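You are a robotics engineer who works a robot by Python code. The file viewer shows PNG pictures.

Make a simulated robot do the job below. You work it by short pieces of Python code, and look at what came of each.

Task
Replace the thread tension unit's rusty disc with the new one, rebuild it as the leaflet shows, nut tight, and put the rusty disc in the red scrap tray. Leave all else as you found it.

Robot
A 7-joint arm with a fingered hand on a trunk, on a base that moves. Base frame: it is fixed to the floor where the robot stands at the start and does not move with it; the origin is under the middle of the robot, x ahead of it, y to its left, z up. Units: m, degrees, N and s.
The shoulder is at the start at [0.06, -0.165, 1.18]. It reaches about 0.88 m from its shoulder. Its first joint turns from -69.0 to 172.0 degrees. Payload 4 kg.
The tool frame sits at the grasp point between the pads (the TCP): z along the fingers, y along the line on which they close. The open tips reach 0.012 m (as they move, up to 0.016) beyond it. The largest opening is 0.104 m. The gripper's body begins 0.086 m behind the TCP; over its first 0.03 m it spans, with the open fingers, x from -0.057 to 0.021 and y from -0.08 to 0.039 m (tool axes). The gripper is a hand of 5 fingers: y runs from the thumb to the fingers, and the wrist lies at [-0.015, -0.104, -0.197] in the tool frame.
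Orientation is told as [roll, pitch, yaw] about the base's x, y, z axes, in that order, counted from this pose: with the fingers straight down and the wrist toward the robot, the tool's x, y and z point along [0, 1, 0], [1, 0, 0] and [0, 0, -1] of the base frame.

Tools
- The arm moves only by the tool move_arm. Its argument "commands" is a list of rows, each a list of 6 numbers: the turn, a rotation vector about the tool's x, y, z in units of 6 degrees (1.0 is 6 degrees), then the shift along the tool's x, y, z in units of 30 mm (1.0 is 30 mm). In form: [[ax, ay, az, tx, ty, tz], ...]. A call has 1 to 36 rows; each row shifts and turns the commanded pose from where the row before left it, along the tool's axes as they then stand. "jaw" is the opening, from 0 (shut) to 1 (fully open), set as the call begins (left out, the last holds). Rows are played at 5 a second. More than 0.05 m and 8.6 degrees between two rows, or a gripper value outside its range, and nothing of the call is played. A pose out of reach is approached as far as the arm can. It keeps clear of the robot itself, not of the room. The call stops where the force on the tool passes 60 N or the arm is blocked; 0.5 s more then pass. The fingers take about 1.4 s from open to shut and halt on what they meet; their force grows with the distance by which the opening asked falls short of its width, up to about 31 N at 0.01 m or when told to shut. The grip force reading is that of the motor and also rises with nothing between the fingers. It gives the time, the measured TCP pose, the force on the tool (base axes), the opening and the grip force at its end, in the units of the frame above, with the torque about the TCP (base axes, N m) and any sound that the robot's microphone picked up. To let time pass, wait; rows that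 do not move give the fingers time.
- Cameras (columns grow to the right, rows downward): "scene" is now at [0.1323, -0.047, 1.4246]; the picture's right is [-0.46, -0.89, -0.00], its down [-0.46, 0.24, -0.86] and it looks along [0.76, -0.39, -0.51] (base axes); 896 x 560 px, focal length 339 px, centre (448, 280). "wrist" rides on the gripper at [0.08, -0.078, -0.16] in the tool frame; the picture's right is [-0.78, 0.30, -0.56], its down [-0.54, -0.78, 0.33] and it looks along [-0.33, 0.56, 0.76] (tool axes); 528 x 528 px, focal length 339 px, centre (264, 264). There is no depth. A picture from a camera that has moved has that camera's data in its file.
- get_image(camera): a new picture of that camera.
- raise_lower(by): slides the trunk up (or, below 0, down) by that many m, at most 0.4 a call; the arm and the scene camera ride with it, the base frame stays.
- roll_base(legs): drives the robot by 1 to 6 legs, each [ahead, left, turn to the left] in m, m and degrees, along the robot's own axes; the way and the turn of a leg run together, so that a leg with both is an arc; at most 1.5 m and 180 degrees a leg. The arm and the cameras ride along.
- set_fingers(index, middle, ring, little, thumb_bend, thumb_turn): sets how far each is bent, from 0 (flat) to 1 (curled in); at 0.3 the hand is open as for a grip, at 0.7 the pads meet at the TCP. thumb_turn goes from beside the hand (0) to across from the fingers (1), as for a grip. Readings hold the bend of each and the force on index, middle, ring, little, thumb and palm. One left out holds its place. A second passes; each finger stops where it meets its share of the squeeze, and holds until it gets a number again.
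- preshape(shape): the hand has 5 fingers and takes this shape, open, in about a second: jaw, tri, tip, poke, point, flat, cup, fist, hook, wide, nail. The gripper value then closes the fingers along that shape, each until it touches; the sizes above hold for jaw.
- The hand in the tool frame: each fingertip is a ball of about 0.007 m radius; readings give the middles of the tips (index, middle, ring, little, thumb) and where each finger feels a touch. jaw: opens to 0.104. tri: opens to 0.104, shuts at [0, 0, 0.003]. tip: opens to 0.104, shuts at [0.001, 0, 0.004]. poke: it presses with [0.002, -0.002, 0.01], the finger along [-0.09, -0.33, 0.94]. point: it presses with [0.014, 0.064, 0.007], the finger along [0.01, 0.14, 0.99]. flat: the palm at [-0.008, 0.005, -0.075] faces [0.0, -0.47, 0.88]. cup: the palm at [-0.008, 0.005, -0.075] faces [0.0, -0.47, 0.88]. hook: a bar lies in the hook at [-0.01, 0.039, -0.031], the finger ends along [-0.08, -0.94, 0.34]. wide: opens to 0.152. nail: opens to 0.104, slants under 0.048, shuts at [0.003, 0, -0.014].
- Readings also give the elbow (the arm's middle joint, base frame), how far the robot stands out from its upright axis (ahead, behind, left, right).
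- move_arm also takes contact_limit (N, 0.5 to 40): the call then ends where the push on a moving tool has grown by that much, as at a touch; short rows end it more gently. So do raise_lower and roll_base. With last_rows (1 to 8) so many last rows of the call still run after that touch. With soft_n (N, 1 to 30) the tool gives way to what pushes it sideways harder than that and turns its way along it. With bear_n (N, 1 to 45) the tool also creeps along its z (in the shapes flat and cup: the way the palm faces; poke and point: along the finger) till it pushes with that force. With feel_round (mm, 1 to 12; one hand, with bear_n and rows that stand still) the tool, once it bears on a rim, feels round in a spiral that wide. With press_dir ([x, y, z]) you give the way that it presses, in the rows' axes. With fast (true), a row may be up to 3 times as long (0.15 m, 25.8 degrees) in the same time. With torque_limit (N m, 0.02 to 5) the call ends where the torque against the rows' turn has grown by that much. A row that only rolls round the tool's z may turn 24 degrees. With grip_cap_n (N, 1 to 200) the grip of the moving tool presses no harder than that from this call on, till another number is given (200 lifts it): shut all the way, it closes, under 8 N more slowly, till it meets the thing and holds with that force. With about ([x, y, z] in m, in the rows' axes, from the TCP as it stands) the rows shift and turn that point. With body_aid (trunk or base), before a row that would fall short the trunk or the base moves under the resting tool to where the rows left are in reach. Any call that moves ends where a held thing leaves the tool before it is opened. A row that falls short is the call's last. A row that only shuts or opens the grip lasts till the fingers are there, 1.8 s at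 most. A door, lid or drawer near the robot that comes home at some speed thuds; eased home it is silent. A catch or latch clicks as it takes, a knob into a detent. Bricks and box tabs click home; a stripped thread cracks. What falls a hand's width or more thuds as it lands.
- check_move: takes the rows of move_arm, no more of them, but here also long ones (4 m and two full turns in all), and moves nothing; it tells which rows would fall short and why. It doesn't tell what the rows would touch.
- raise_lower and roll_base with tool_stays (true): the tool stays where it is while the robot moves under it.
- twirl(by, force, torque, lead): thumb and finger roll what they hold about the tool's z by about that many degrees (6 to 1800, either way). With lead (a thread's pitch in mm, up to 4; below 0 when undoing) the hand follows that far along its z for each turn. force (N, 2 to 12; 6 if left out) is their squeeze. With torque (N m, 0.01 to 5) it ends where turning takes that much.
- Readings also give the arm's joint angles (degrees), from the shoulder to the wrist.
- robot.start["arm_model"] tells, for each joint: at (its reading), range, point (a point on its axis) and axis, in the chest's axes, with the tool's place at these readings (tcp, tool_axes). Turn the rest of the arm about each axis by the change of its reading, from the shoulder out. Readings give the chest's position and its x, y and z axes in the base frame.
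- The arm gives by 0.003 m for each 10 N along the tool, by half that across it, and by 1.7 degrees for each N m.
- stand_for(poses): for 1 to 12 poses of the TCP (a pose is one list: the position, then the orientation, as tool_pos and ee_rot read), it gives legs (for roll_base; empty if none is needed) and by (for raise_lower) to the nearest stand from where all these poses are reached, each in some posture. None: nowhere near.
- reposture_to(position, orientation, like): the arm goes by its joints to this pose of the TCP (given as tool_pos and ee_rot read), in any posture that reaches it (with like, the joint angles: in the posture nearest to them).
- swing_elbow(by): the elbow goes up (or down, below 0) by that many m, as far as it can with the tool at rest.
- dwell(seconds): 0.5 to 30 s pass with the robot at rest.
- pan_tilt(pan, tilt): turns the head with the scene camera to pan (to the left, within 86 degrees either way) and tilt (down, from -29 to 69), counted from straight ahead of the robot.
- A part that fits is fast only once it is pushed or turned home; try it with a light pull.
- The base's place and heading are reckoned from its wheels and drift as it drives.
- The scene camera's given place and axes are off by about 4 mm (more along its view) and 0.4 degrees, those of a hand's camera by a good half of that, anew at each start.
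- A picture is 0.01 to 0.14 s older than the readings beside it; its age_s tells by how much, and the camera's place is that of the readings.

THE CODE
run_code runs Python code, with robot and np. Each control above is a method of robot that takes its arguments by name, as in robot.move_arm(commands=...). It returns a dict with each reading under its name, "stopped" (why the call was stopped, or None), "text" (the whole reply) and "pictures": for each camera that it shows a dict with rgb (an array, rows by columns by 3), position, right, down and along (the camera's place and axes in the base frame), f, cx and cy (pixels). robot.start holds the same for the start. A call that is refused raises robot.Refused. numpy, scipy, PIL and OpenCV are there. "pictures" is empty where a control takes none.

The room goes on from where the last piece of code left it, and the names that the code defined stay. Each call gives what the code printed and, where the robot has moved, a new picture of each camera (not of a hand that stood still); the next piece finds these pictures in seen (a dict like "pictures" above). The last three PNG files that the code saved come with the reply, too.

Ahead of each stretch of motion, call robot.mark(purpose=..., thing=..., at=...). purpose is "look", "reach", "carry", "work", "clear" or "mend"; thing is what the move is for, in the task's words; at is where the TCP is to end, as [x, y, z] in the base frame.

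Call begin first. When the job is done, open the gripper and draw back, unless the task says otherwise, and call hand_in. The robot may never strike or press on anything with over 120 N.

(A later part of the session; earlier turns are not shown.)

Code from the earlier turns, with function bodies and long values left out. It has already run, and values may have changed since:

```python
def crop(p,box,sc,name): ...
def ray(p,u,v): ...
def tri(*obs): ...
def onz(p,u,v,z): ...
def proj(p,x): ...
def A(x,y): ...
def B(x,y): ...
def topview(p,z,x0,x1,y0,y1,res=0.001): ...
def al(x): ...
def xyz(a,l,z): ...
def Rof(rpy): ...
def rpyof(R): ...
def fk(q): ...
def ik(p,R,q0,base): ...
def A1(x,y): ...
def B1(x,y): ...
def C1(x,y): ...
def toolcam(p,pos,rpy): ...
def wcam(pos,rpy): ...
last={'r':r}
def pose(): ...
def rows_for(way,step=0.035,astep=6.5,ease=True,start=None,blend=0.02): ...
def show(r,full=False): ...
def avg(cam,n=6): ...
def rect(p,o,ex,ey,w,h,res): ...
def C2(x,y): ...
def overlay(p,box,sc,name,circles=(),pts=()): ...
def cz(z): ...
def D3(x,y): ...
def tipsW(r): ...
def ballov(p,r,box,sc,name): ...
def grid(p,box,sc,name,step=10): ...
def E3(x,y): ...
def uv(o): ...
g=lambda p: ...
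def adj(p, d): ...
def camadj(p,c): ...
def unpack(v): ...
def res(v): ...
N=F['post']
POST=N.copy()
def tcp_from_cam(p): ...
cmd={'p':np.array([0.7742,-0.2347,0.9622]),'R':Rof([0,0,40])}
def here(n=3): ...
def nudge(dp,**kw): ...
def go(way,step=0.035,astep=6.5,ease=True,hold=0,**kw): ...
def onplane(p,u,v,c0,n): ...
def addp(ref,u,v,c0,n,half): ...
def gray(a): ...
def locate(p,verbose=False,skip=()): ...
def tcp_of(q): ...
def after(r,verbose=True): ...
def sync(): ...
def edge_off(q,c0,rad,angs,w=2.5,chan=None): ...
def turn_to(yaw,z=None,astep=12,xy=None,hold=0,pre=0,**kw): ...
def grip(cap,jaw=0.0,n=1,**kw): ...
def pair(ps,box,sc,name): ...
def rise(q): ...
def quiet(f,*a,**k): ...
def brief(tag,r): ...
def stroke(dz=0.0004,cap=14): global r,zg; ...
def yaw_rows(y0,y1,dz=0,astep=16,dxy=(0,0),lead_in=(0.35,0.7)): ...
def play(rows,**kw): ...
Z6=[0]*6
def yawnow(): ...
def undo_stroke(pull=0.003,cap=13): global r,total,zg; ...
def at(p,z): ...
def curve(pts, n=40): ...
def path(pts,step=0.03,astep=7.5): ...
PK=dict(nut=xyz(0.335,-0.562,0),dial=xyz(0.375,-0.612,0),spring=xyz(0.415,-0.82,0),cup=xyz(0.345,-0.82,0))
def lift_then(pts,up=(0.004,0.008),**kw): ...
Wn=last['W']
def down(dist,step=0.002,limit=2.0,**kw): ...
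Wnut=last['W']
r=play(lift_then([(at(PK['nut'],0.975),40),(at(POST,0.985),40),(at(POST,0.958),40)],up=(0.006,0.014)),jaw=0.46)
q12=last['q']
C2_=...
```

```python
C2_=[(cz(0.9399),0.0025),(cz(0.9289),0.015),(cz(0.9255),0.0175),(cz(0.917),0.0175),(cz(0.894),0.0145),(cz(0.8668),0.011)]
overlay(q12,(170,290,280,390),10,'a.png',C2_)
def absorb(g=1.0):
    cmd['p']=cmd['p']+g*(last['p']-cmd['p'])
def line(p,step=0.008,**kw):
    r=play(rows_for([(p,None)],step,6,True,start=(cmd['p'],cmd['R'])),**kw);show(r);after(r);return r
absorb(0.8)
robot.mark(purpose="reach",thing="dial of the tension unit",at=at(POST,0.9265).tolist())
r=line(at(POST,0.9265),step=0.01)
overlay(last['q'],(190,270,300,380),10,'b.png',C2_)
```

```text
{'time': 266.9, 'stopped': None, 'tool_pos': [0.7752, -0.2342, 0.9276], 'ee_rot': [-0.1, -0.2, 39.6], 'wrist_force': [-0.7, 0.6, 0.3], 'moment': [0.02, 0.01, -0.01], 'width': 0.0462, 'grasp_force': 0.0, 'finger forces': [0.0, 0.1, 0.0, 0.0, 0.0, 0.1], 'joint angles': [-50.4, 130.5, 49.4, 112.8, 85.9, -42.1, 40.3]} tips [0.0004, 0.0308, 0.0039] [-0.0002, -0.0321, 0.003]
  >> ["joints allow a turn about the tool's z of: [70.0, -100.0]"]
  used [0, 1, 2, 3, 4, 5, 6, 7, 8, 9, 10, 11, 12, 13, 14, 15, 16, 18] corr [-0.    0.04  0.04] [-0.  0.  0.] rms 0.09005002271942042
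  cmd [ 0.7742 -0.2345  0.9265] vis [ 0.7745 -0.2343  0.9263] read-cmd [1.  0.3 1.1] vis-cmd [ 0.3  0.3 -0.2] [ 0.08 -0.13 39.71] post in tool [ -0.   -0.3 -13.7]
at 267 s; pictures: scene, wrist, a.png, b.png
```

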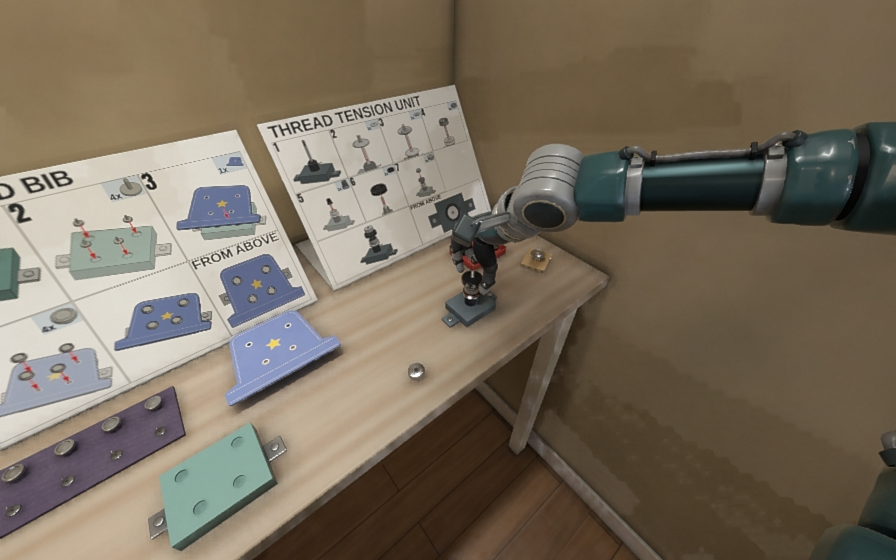

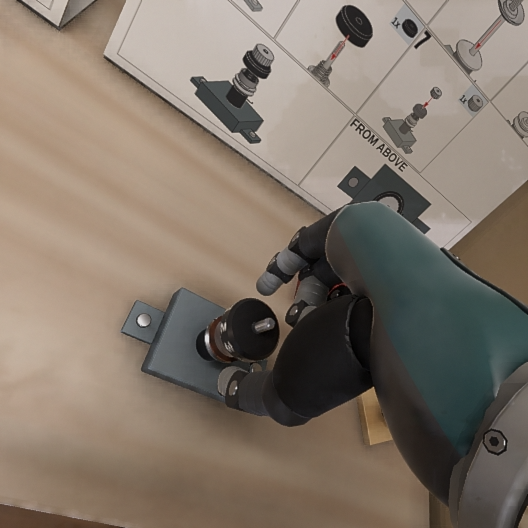

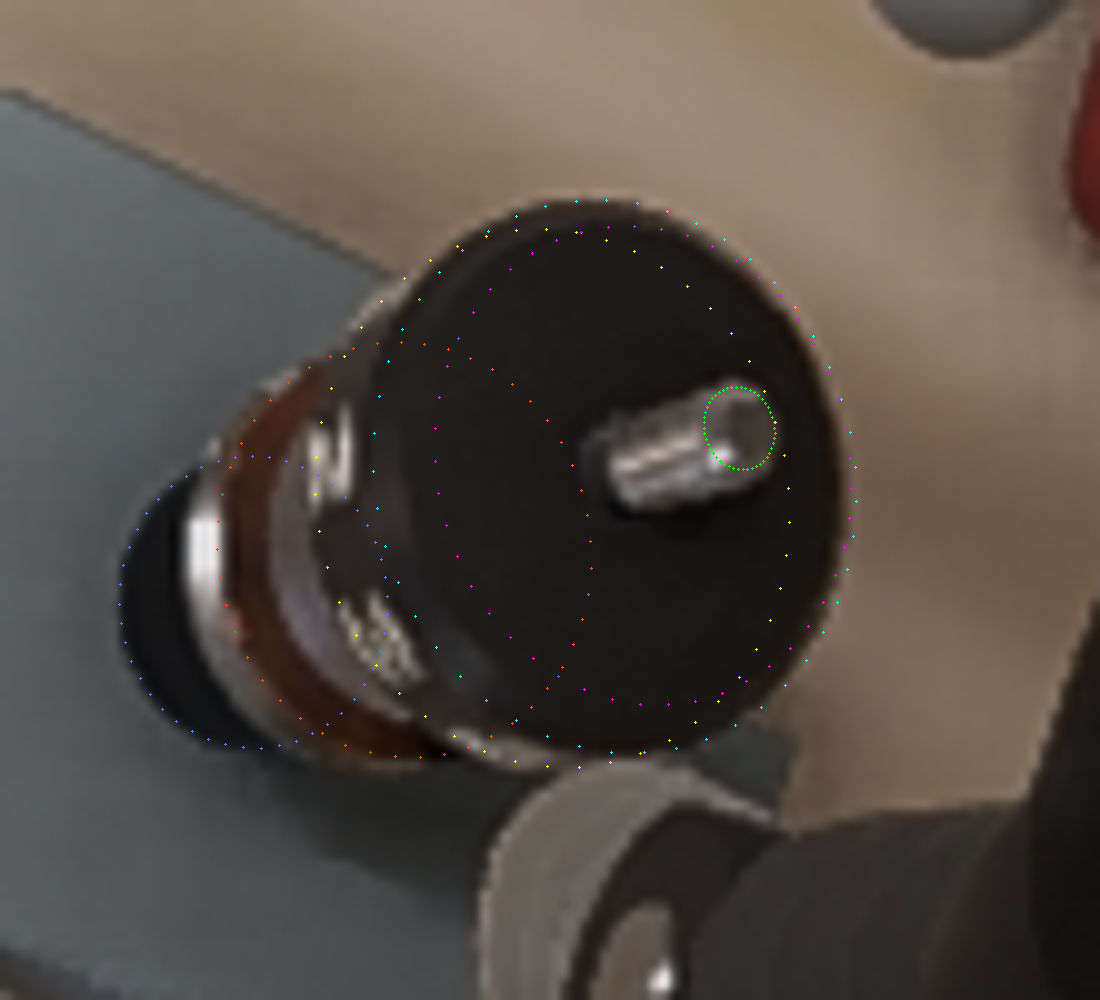

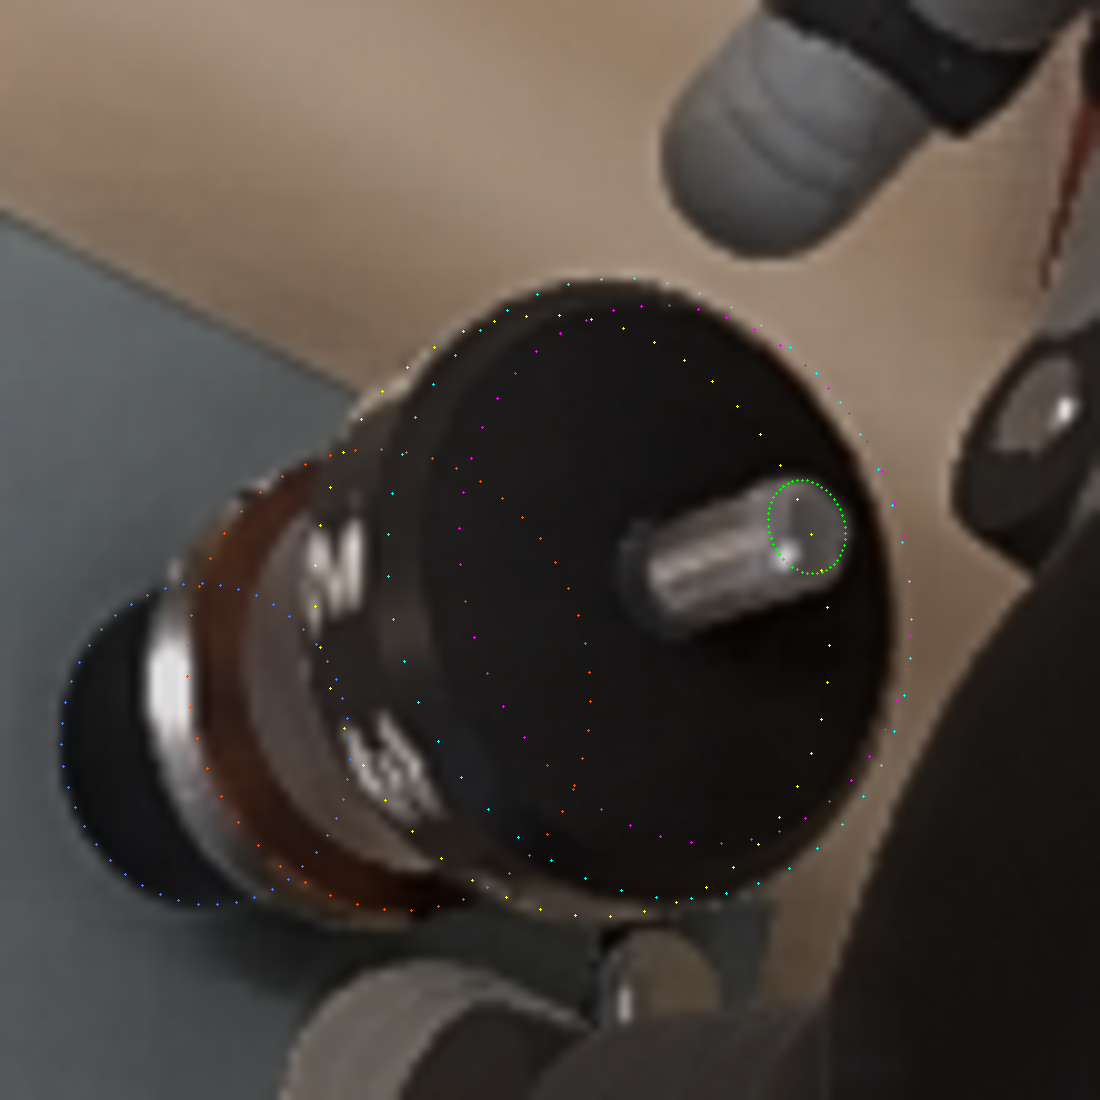

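```python
robot.mark(purpose="carry",thing="dial (lift off the post)",at=at(POST,0.962).tolist())
r=play([Z6],jaw=0.0,grip_cap_n=6);show(r);after(r);Wd0=last['W']
if min(r['finger forces'][0],r['finger forces'][4])>2:
    r=line(at(POST,0.962),step=0.007,contact_limit=5)
pair([Wd0,last['W']],(170,270,300,390),6,'a.png')
```

```text
{'time': 268.4, 'stopped': None, 'tool_pos': [0.7754, -0.2344, 0.9275], 'ee_rot': [-0.1, -0.2, 39.6], 'wrist_force': [-0.3, 0.3, -0.3], 'moment': [0.05, 0.0, 0.0], 'width': 0.0317, 'grasp_force': 6.1, 'finger forces': [5.3, 0.0, 0.1, 0.1, 6.0, 0.0], 'joint angles': [-50.4, 130.5, 49.4, 112.7, 85.8, -42.1, 40.4]} tips [0.0004, 0.022, 0.0036] [0.0007, -0.0231, 0.0022]
  >> ['mean force: [-0.08, -0.44, 0.0]', 'touch: [[0.0002, 0.0185, 0.0045], -, -, -, [0.0014, -0.0166, 0.0032]]', "joints allow a turn about the tool's z of: [70.0, -100.0]"]
  used [0, 1, 2, 3, 4, 5, 6, 7, 8, 9, 10, 11, 12, 13, 14, 16, 18] corr [0.01 0.03 0.04] [-0.  -0.  -0.1] rms 0.09357870732695898
  cmd [ 0.7742 -0.2345  0.9265] vis [ 0.7746 -0.2344  0.9261] read-cmd [1.2 0.1 1. ] vis-cmd [ 0.4  0.1 -0.4] [ 0.08 -0.15 39.7 ] post in tool [  0.2  -0.4 -13.9]
{'time': 270.4, 'stopped': None, 'tool_pos': [0.7751, -0.2362, 0.9629], 'ee_rot': [-0.1, -0.2, 39.6], 'wrist_force': [0.6, -0.3, -0.2], 'moment': [-0.01, -0.02, -0.04], 'width': 0.0317, 'grasp_force': 6.4, 'finger forces': [5.8, 0.1, 0.0, 0.1, 5.8, 0.1], 'joint angles': [-46.9, 130.4, 51.2, 111.3, 92.2, -45.5, 36.0]} tips [-0.0002, 0.023, 0.0038] [0.0007, -0.0231, 0.0022]
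  >> ['touch: [[-0.0007, 0.018, 0.0026], -, -, -, [0.0007, -0.0167, 0.0032]]', "joints allow a turn about the tool's z of: [80.0, -100.0]"]
  used [0, 1, 2, 3, 4, 5, 6, 7, 8, 9, 10, 11, 12, 13, 14, 15, 16, 17, 18, 19] corr [0.08 0.01 0.05] [-0.6 -0.2  0.1] rms 0.0428753615870772
  cmd [ 0.7742 -0.2345  0.962 ] vis [ 0.7751 -0.2355  0.9622] read-cmd [ 0.9 -1.7  0.9] vis-cmd [ 0.9 -0.9  0.2] [ 0.05 -0.13 39.67] post in tool [ 1.2 -0.1 22.3]
at 270 s; pictures: scene, wrist, a.png
```

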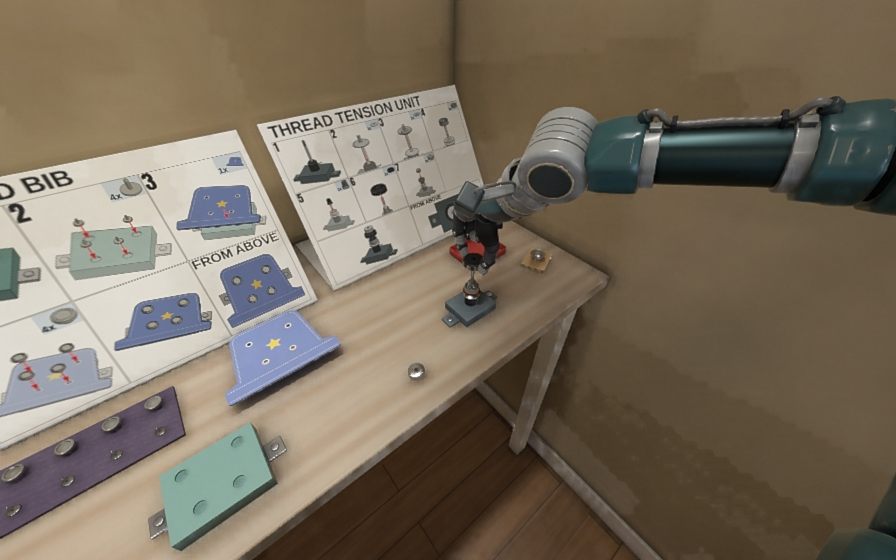

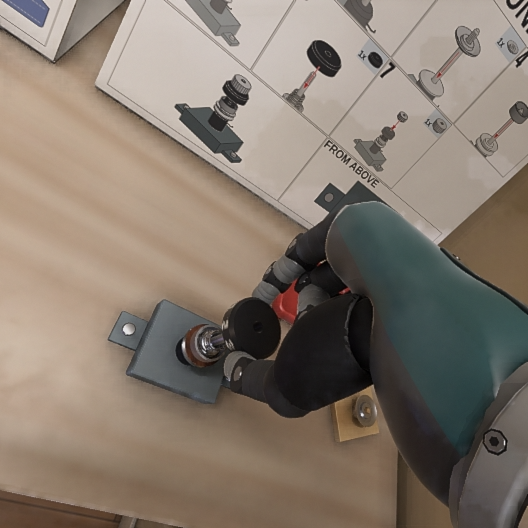

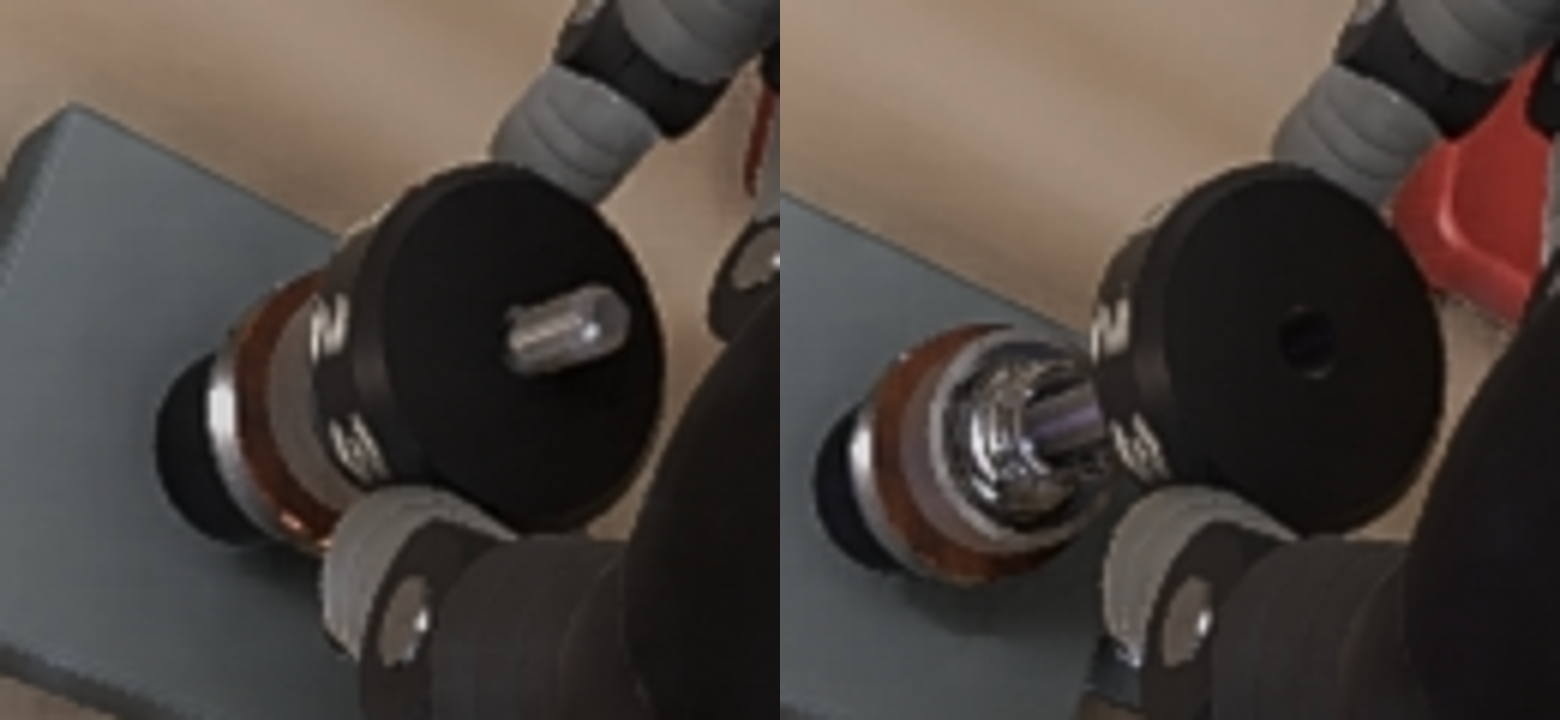

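```python
Wd1=last['W'];qd1=last['q'];absorb(0.6)
def soft_end(dists): return [[0,0,0,0,0,d/0.03] for d in dists]
def path_down(pts,zend,tail=(0.006,0.003,0.0015),**kw):
    pts=list(pts);p,y=pts[-1];pts[-1]=(at(p,zend+sum(tail)),y)
    return path(pts,**kw)+soft_end(tail)
robot.mark(purpose="carry",thing="dial (set aside on the table)",at=at(PK['dial'],0.8625).tolist())
r=play(path_down([(at(POST+0.25*(at(PK['dial'],0)-at(POST,0)),0.975),40),(at(PK['dial'],0.968),40),(PK['dial'],40)],0.8625));show(r);after(r)
Wd2=last['W'];crop(Wd2,(190,270,310,390),8,'a.png')
```

```text
{'time': 272.9, 'stopped': None, 'tool_pos': [0.6989, -0.1673, 0.8629], 'ee_rot': [-0.1, -0.2, 39.6], 'wrist_force': [-0.2, 0.0, 0.3], 'moment': [-0.03, 0.03, 0.0], 'width': 0.0317, 'grasp_force': 5.7, 'finger forces': [5.8, 0.0, 0.0, 0.1, 5.8, 0.0], 'joint angles': [-56.7, 141.4, 49.0, 124.1, 60.9, -42.8, 75.1]} tips [0.0009, 0.0223, 0.0034] [0.0007, -0.0231, 0.0022]
  >> ['touch: [[-0.0003, 0.0184, 0.0043], -, -, -, [0.001, -0.0176, 0.0026]]', "joints allow a turn about the tool's z of: [30.0, -20.0]"]
  used [5, 6, 7, 8, 9, 10, 18] corr [0.   0.06 0.07] [ 0.8  0.9 -0.1] rms 0.06676420349315365
  cmd [ 0.6979 -0.1676  0.8625] vis [ 0.6995 -0.1675  0.863 ] read-cmd [1.  0.3 0.4] vis-cmd [1.6 0.1 0.5] [ 0.04 -0.22 39.73] post in tool [-99.2  14.9 -76.9]
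at 273 s; pictures: scene, wrist, a.png
```

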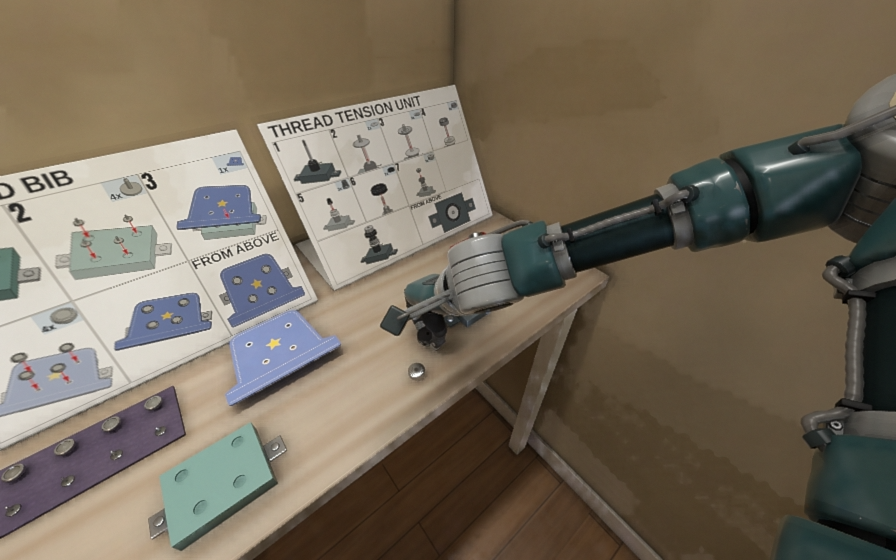

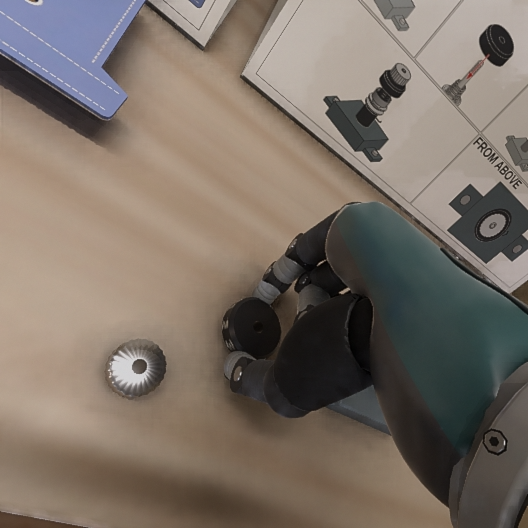

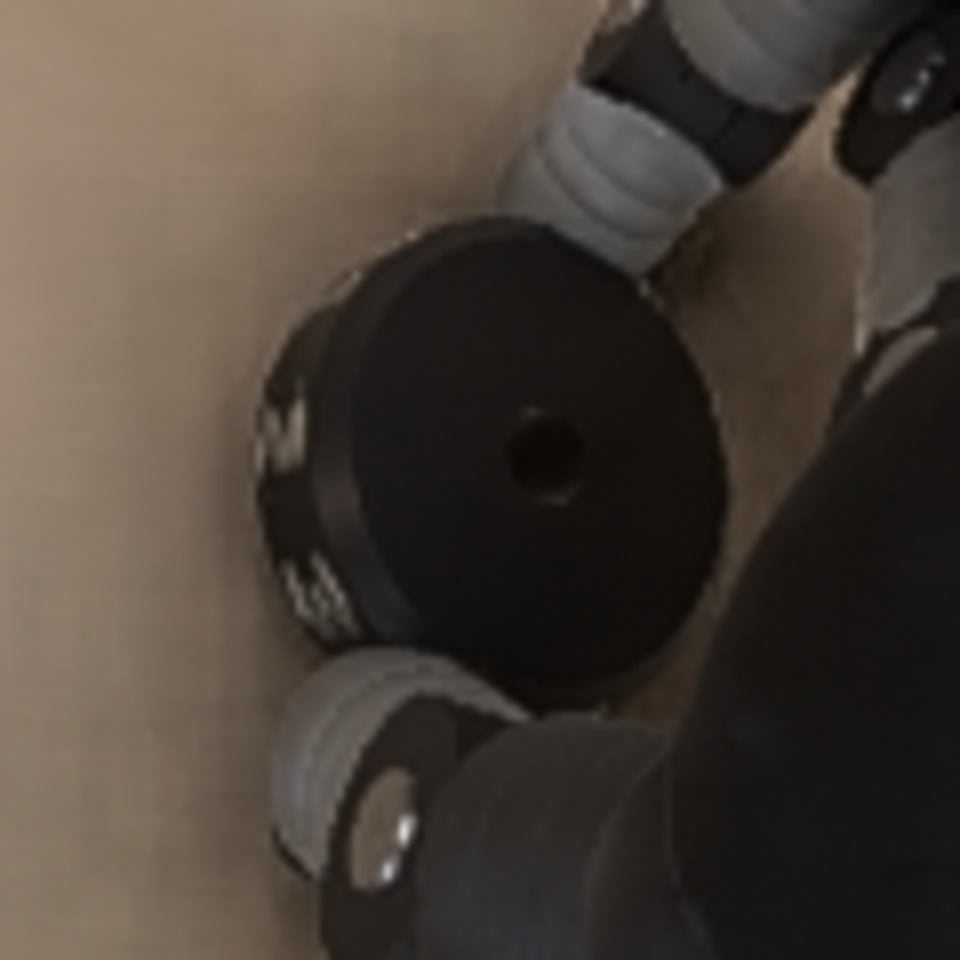

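```python
robot.mark(purpose="clear",thing="dial (let go on the table)",at=at(PK['dial'],0.8625).tolist())
r=play([Z6],jaw=0.45);show(r);after(r)
Wdial=last['W'];qdial=last['q'];pdial=last['p'].copy();crop(Wdial,(190,270,310,390),8,'a.png');absorb(0.7)
robot.mark(purpose="reach",thing="spring of the tension unit",at=at(POST,0.95).tolist())
r=play(lift_then([(at(PK['dial'],0.975),40),(at(POST,0.98),40),(at(POST,0.95),40)],up=(0.006,0.014)));show(r);after(r)
q13=last['q']
C3=[(cz(0.9399),0.0025),(cz(0.916),0.0065),(cz(0.904),0.012),(cz(0.894),0.012),(cz(0.894),0.0145),(cz(0.8668),0.011)]
overlay(q13,(175,305,275,385),12,'b.png',C3);crop(q13,(175,305,275,385),12,'c.png')
```

```text
{'time': 274.4, 'stopped': None, 'tool_pos': [0.6991, -0.1671, 0.863], 'ee_rot': [-0.1, -0.2, 39.6], 'wrist_force': [-0.9, 0.2, -0.1], 'moment': [0.01, 0.01, -0.01], 'width': 0.0466, 'grasp_force': 0.0, 'finger forces': [0.0, 0.0, 0.0, 0.0, 0.1, 0.0], 'joint angles': [-56.7, 141.4, 49.1, 124.0, 60.9, -42.8, 75.1]} tips [-0.0005, 0.0303, 0.003] [0.0003, -0.0311, 0.003]
  >> ['mean force: [0.04, 0.11, -0.1]', "joints allow a turn about the tool's z of: [30.0, -20.0]"]
  used [5, 6, 7, 8, 9, 10, 18] corr [0.   0.06 0.08] [ 0.8  0.9 -0.2] rms 0.06679897422204177
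  cmd [ 0.6979 -0.1676  0.8625] vis [ 0.6996 -0.1673  0.8632] read-cmd [1.2 0.5 0.5] vis-cmd [1.7 0.2 0.7] [ 0.04 -0.23 39.73] post in tool [-99.3  14.7 -76.8]
{'time': 276.8, 'stopped': None, 'tool_pos': [0.7728, -0.2351, 0.9482], 'ee_rot': [-0.1, -0.1, 39.6], 'wrist_force': [0.4, 0.0, -0.5], 'moment': [0.02, 0.02, 0.01], 'width': 0.0464, 'grasp_force': 0.0, 'finger forces': [0.0, 0.0, 0.1, 0.0, 0.0, 0.0], 'joint angles': [-47.0, 130.7, 49.1, 112.5, 90.1, -43.4, 38.1]} tips [-0.0005, 0.0303, 0.003] [0.0003, -0.0311, 0.003]
  >> ["joints allow a turn about the tool's z of: [80.0, -100.0]"]
  used [0, 1, 2, 3, 4, 5, 6, 7, 8, 9, 10, 11, 12, 13, 14, 15, 16, 17, 18, 19] corr [0.06 0.06 0.11] [0.4 0.1 0.9] rms 0.045182269504790845
  cmd [ 0.7742 -0.2345  0.95  ] vis [ 0.7725 -0.2351  0.9491] read-cmd [-1.4 -0.6 -1.8] vis-cmd [-1.7 -0.6 -0.9] [ 0.11 -0.07 39.72] post in tool [-0.6  1.7  9.1]
at 277 s; pictures: scene, wrist, a.png, b.png, c.png
```

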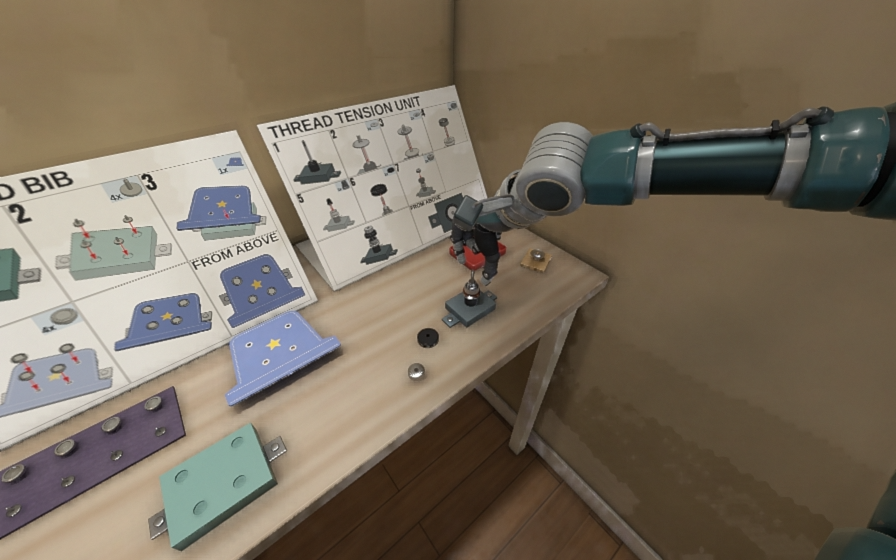

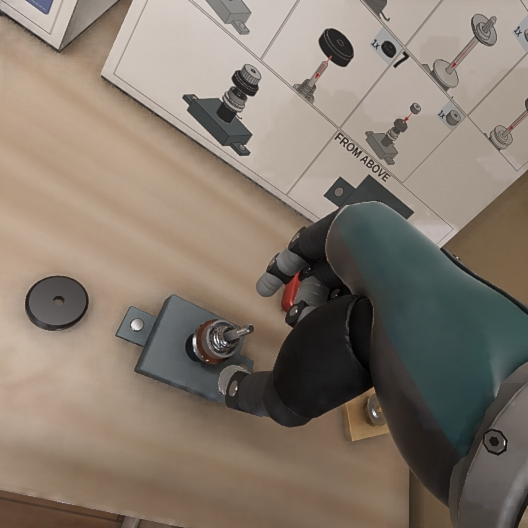

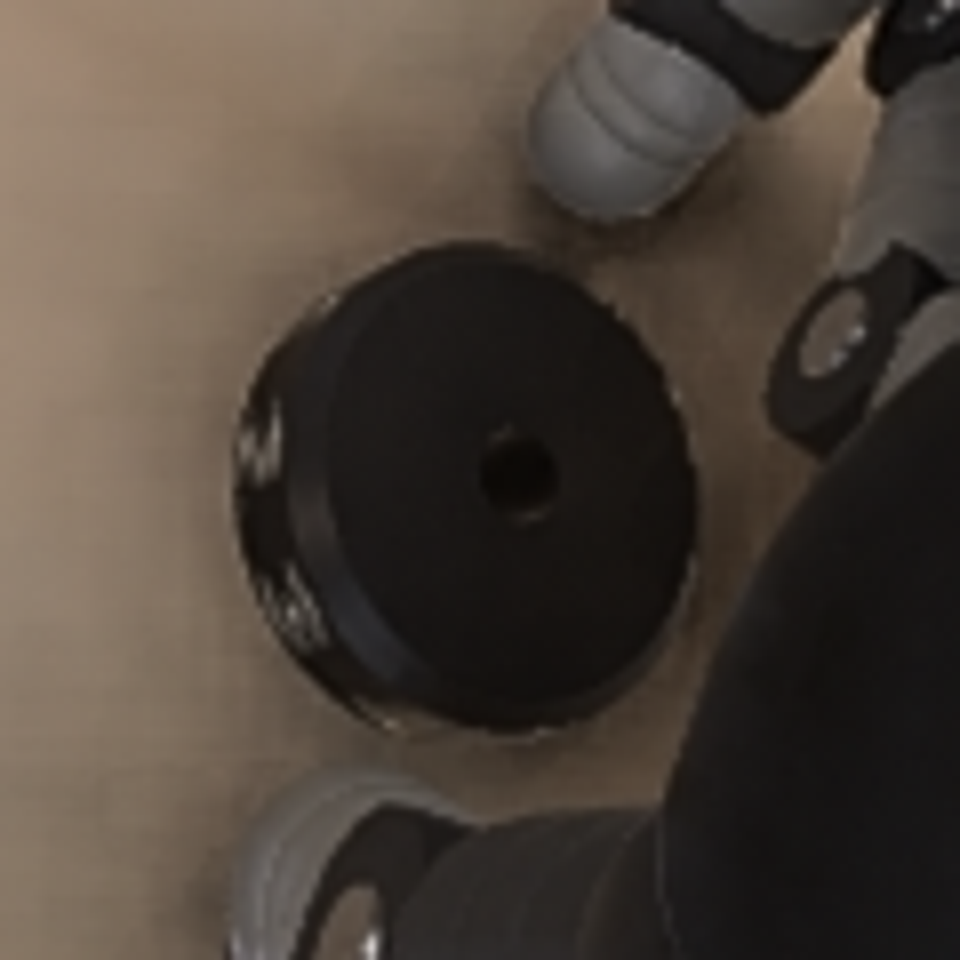

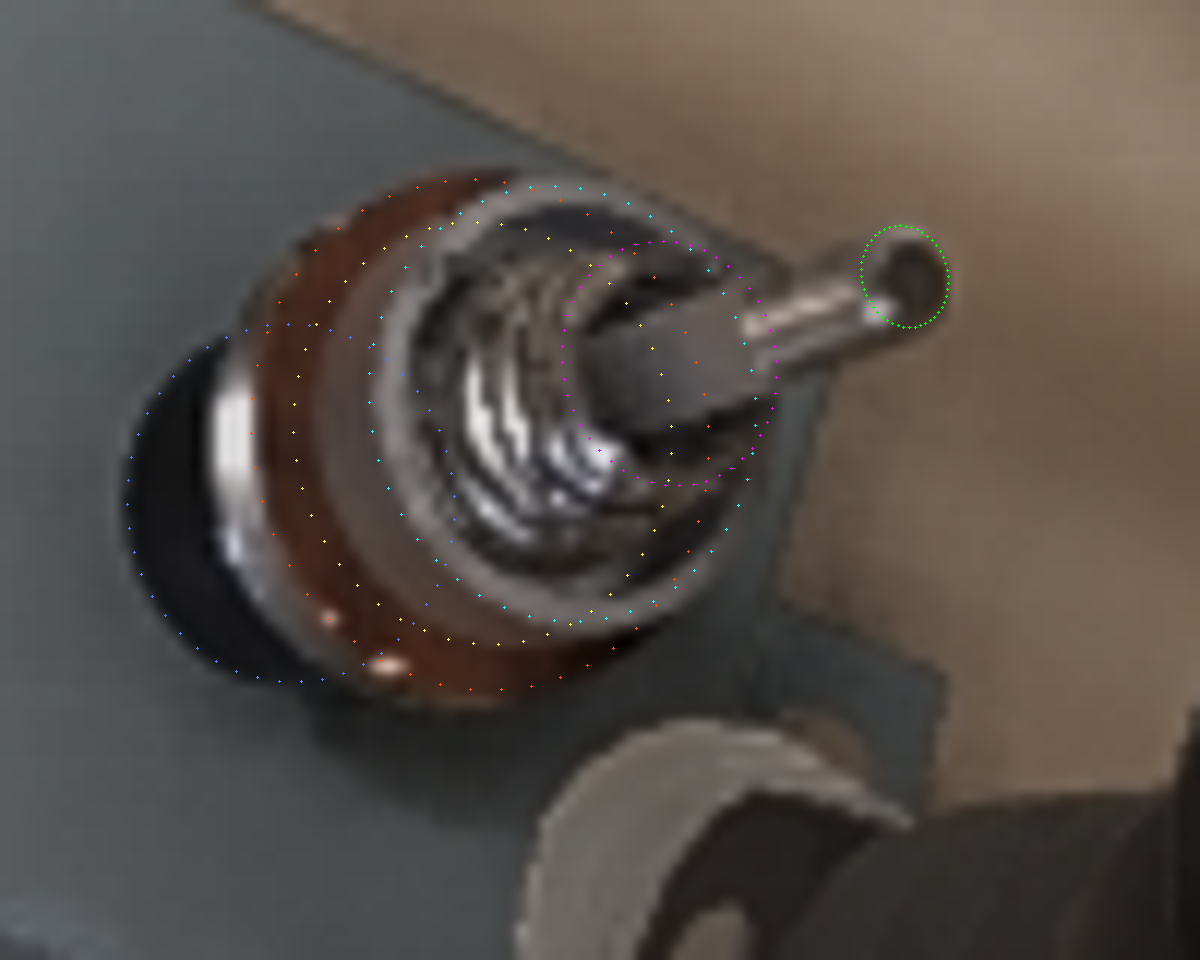

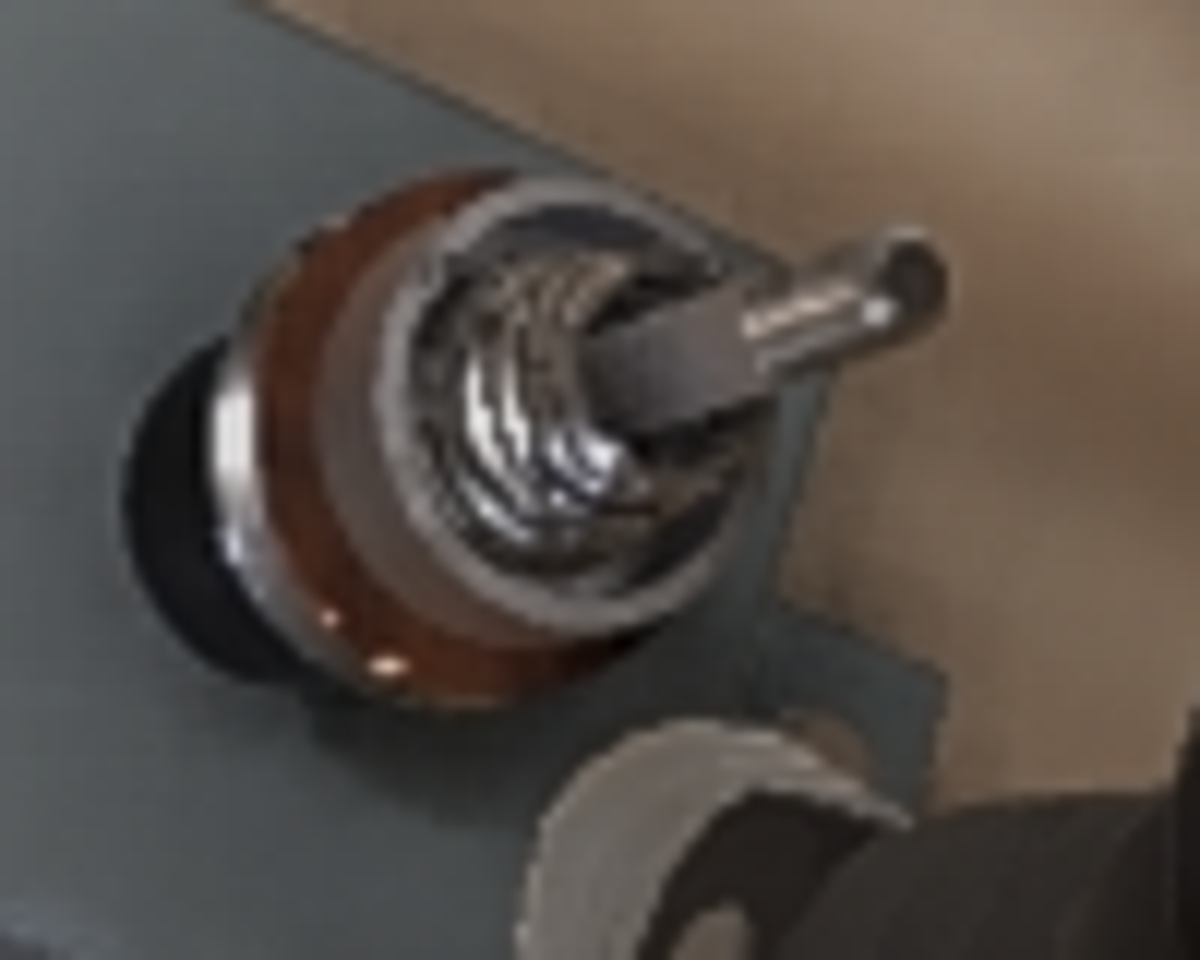

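```python
absorb(0.8)
robot.mark(purpose="reach",thing="spring of the tension unit",at=at(POST,0.917).tolist())
r=line(at(POST,0.917),step=0.01,jaw=0.28)
overlay(last['q'],(195,280,305,380),10,'a.png',C3)
```

```text
{'time': 278.2, 'stopped': None, 'tool_pos': [0.7751, -0.2345, 0.9175], 'ee_rot': [-0.1, -0.2, 39.6], 'wrist_force': [-0.3, 0.2, 0.5], 'moment': [-0.02, 0.0, 0.02], 'width': 0.033, 'grasp_force': 0.0, 'finger forces': [0.0, 0.1, 0.1, 0.0, 0.0, 0.0], 'joint angles': [-49.9, 131.4, 47.0, 113.1, 84.6, -39.9, 41.9]} tips [0.0013, 0.0207, 0.0038] [0.0, -0.0219, 0.0018]
  >> ["joints allow a turn about the tool's z of: [70.0, -100.0]"]
  used [0, 1, 2, 3, 4, 5, 6, 7, 9, 10, 11, 12, 13, 14, 16, 18] corr [0.01 0.08 0.04] [0.3 0.4 0.2] rms 0.09882942688783294
  cmd [ 0.7742 -0.2345  0.917 ] vis [ 0.7743 -0.2339  0.9171] read-cmd [0.9 0.  0.5] vis-cmd [0.1 0.7 0.1] [ 0.09 -0.22 39.73] post in tool [ -0.4  -0.4 -22.8]
at 278 s; pictures: scene, wrist, a.png
```

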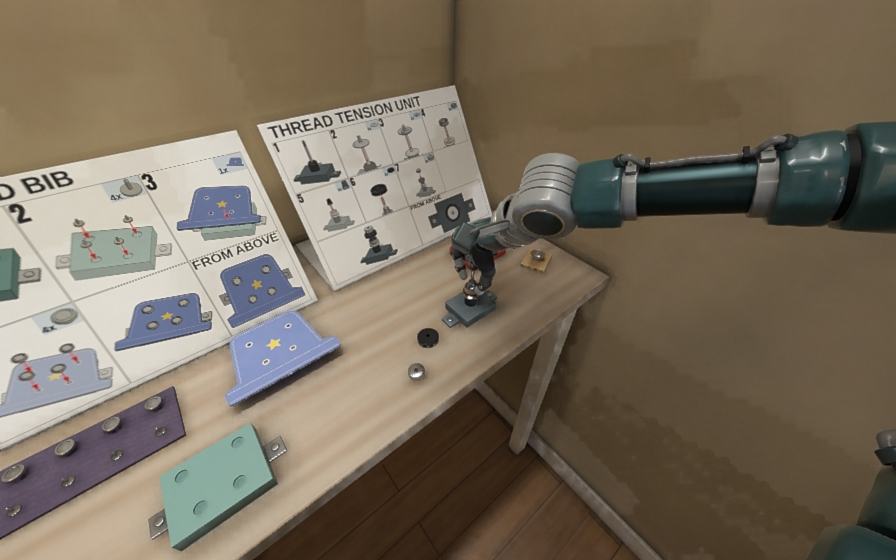

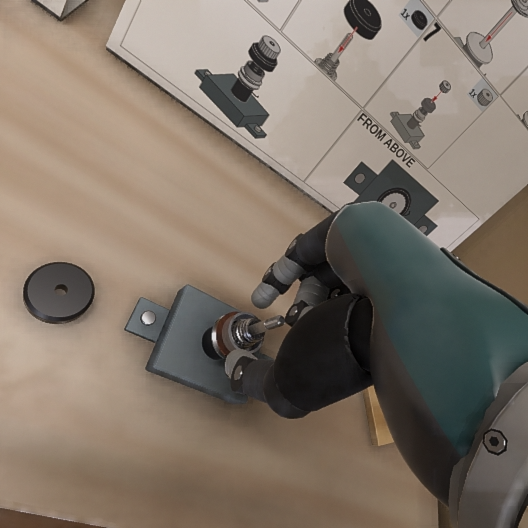

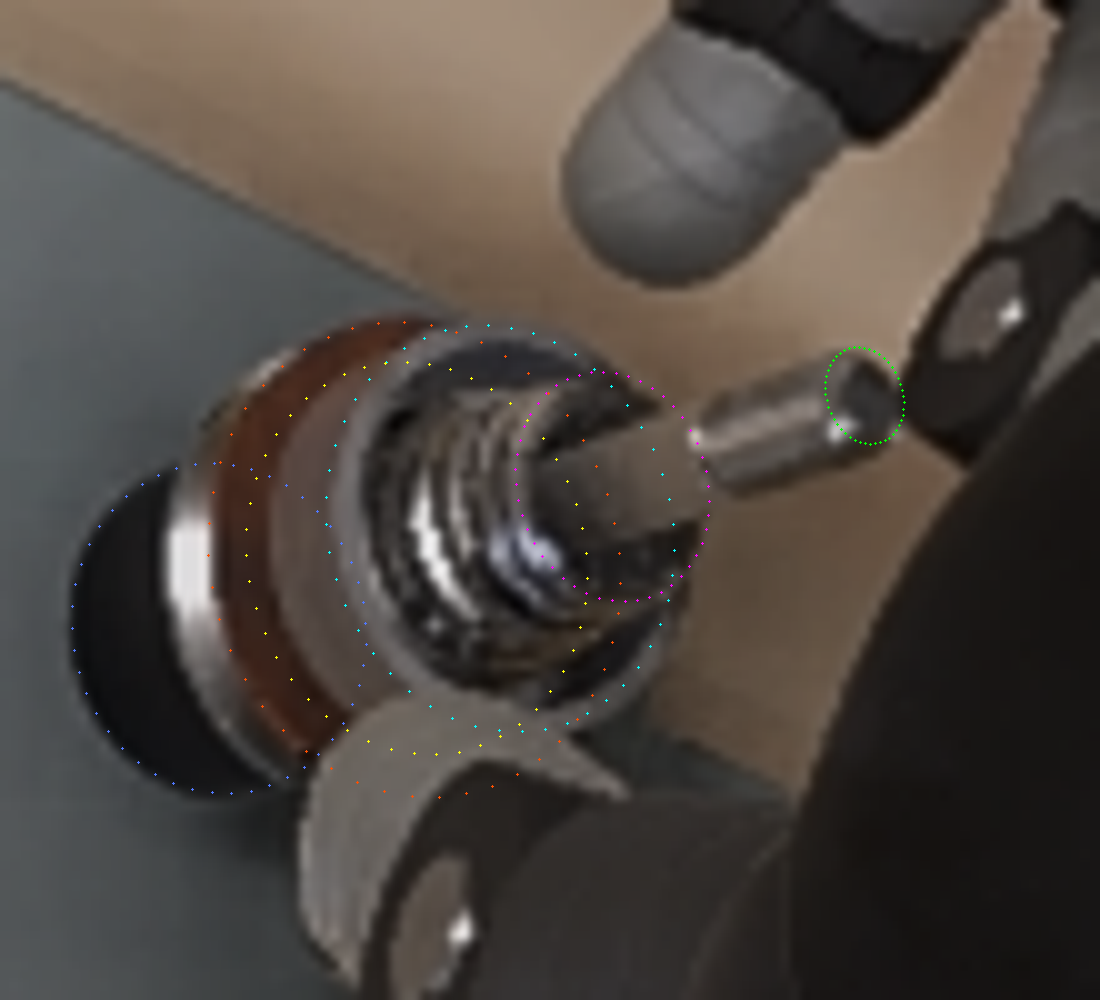

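```python
robot.mark(purpose="carry",thing="spring (lift off the post)",at=at(POST,0.972).tolist())
r=play([Z6],jaw=0.0,grip_cap_n=5);show(r);after(r);Ws0=last['W']
if min(r['finger forces'][0],r['finger forces'][4])>2 and r['width']<0.018:
    r=line(at(POST,0.972),step=0.007,contact_limit=5)
Ws1=last['W'];qs1=last['q']
pair([Ws0,Ws1],(170,270,300,390),6,'a.png')
```

```text
{'time': 279.5, 'stopped': None, 'tool_pos': [0.7753, -0.2344, 0.9178], 'ee_rot': [-0.1, -0.2, 39.6], 'wrist_force': [-0.3, 1.3, 0.8], 'moment': [-0.01, 0.0, 0.03], 'width': 0.0114, 'grasp_force': 5.6, 'finger forces': [4.6, 0.1, 0.0, 0.0, 3.7, 0.0], 'joint angles': [-49.9, 131.4, 47.0, 113.1, 84.7, -39.9, 41.9]} tips [0.0006, 0.0101, 0.0041] [-0.0006, -0.013, 0.0028]
  >> ['mean force: [-0.12, 0.11, 0.17]', 'touch: [[-0.0011, 0.0071, 0.0048], -, -, -, [-0.0018, -0.008, 0.0043]]', "joints allow a turn about the tool's z of: [70.0, -100.0]"]
  used [0, 1, 2, 3, 4, 5, 6, 7, 9, 10, 11, 12, 13, 14, 16, 18] corr [-0.02  0.09  0.04] [-0.1  0.3  0.1] rms 0.06153596310348167
  cmd [ 0.7742 -0.2345  0.917 ] vis [ 0.774  -0.234   0.9174] read-cmd [1.1 0.1 0.8] vis-cmd [-0.2  0.6  0.4] [ 0.11 -0.24 39.72] post in tool [ -0.6  -0.1 -22.5]
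{'time': 282.4, 'stopped': None, 'tool_pos': [0.774, -0.2343, 0.9728], 'ee_rot': [-0.1, -0.2, 39.6], 'wrist_force': [0.0, -0.1, -0.1], 'moment': [-0.02, 0.01, 0.01], 'width': 0.0056, 'grasp_force': 3.0, 'finger forces': [3.3, 0.1, 0.1, 0.0, 3.1, 0.0], 'joint angles': [-45.1, 131.0, 50.7, 110.8, 94.5, -45.9, 35.0]} tips [0.0012, 0.0109, 0.0045] [-0.0006, -0.013, 0.0028]
  >> ['touch: [[-0.0005, 0.0061, 0.0054], -, -, -, [-0.0018, -0.0068, 0.0042]]', "joints allow a turn about the tool's z of: [80.0, -100.0]"]
  used [0, 1, 2, 3, 4, 5, 6, 7, 8, 9, 10, 11, 12, 13, 14, 15, 16, 17, 18, 19] corr [0.01 0.01 0.12] [ 0.1  0.3 -0.3] rms 0.045236606638317564
  cmd [ 0.7742 -0.2345  0.972 ] vis [ 0.7744 -0.2343  0.9723] read-cmd [-0.2  0.2  0.8] vis-cmd [0.2 0.2 0.3] [ 0.08 -0.21 39.69] post in tool [-0.1 -0.4 32.4]
at 282 s; pictures: scene, wrist, a.png
```

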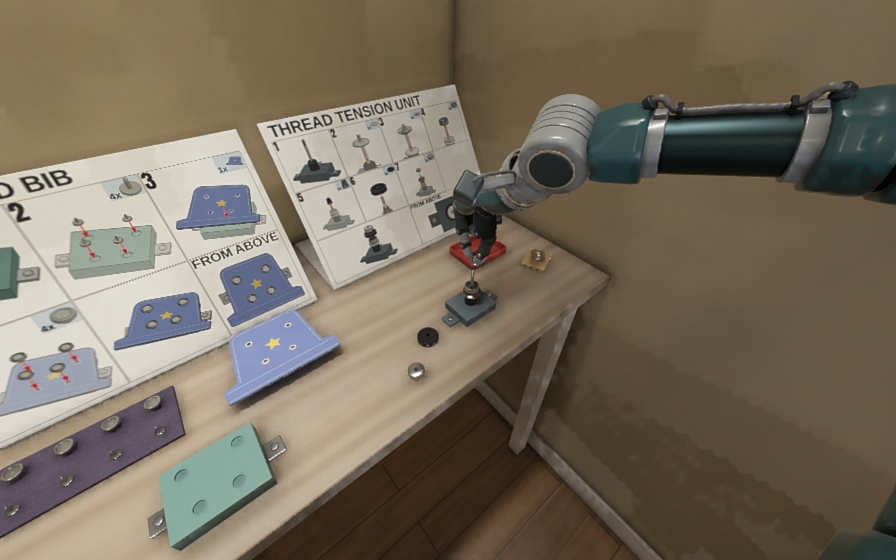

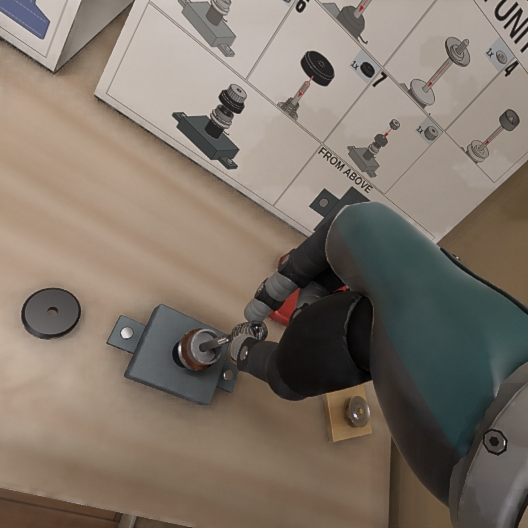

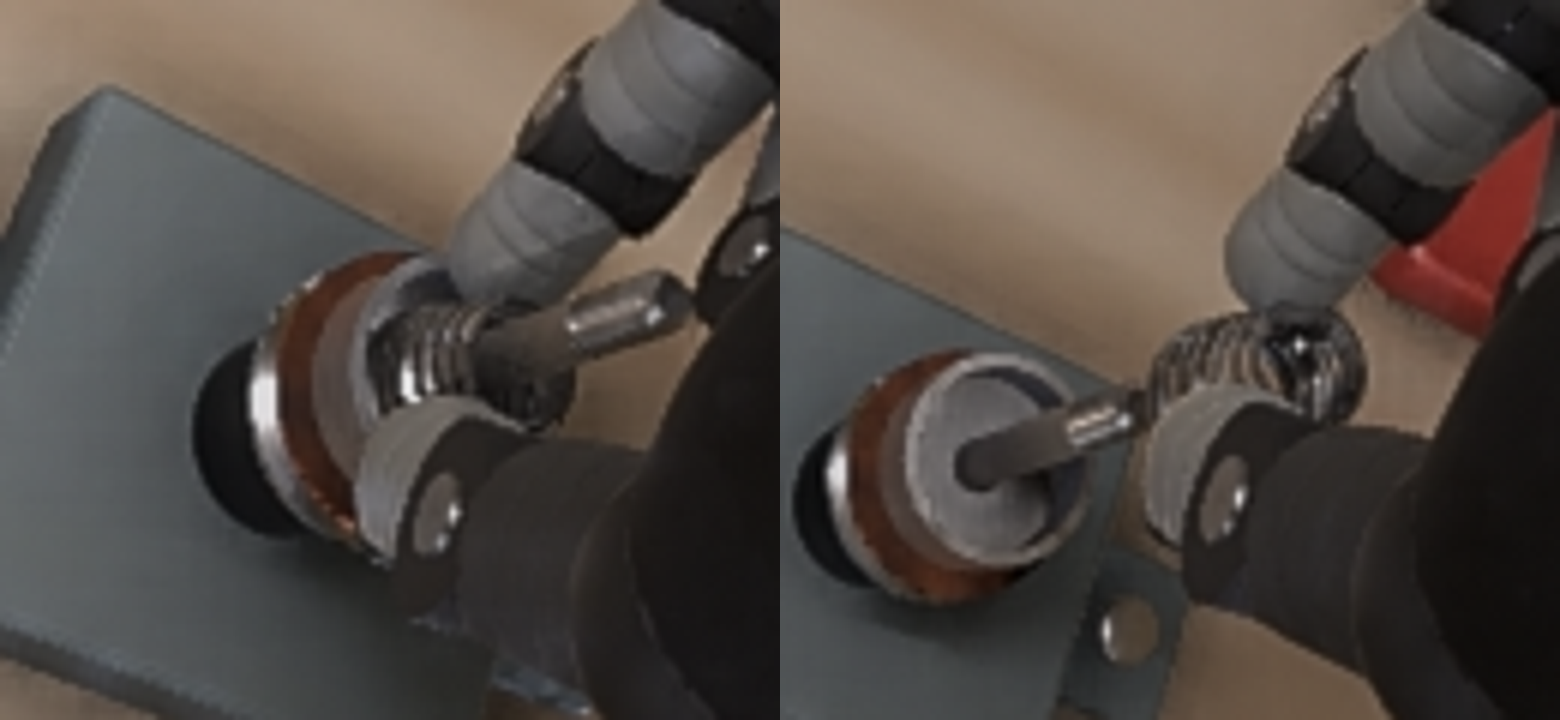

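```python
robot.mark(purpose="carry",thing="spring (set aside on the table)",at=at(PK['spring'],0.870).tolist())
r=play(path([(at(PK['spring'],0.98),40),(at(PK['spring'],0.878),40)],step=0.025));show(r);after(r)
Ws2=last['W']
pair([Ws1,Ws2],(210,290,290,370),10,'a.png')
```

```text
{'time': 284.6, 'stopped': None, 'tool_pos': [0.8735, -0.2862, 0.8788], 'ee_rot': [-0.1, -0.2, 39.6], 'wrist_force': [-0.1, -0.9, 0.2], 'moment': [0.0, -0.01, -0.01], 'width': 0.0043, 'grasp_force': 3.3, 'finger forces': [2.9, 0.0, 0.0, 0.1, 2.9, 0.0], 'joint angles': [-59.2, 131.9, 45.6, 92.4, 101.0, -33.3, 14.3]} tips [0.0015, 0.0102, 0.0051] [0.0008, -0.0129, 0.0039]
  >> ['touch: [[-0.0004, 0.0063, 0.0044], -, -, -, [-0.0012, -0.0064, 0.0057]]', "joints allow a turn about the tool's z of: [80.0, -50.0]"]
  used [7, 11] corr [0.08 0.05 0.02] [-0.4  0.4  0.2] rms 0.0282255548561271
  cmd [ 0.8733 -0.2864  0.878 ] vis [ 0.8724 -0.2866  0.8782] read-cmd [0.2 0.2 0.8] vis-cmd [-0.9 -0.2  0.2] [ 0.12 -0.18 39.64] post in tool [102.8 -42.2 -61.6]
at 285 s; pictures: scene, wrist, a.png
```

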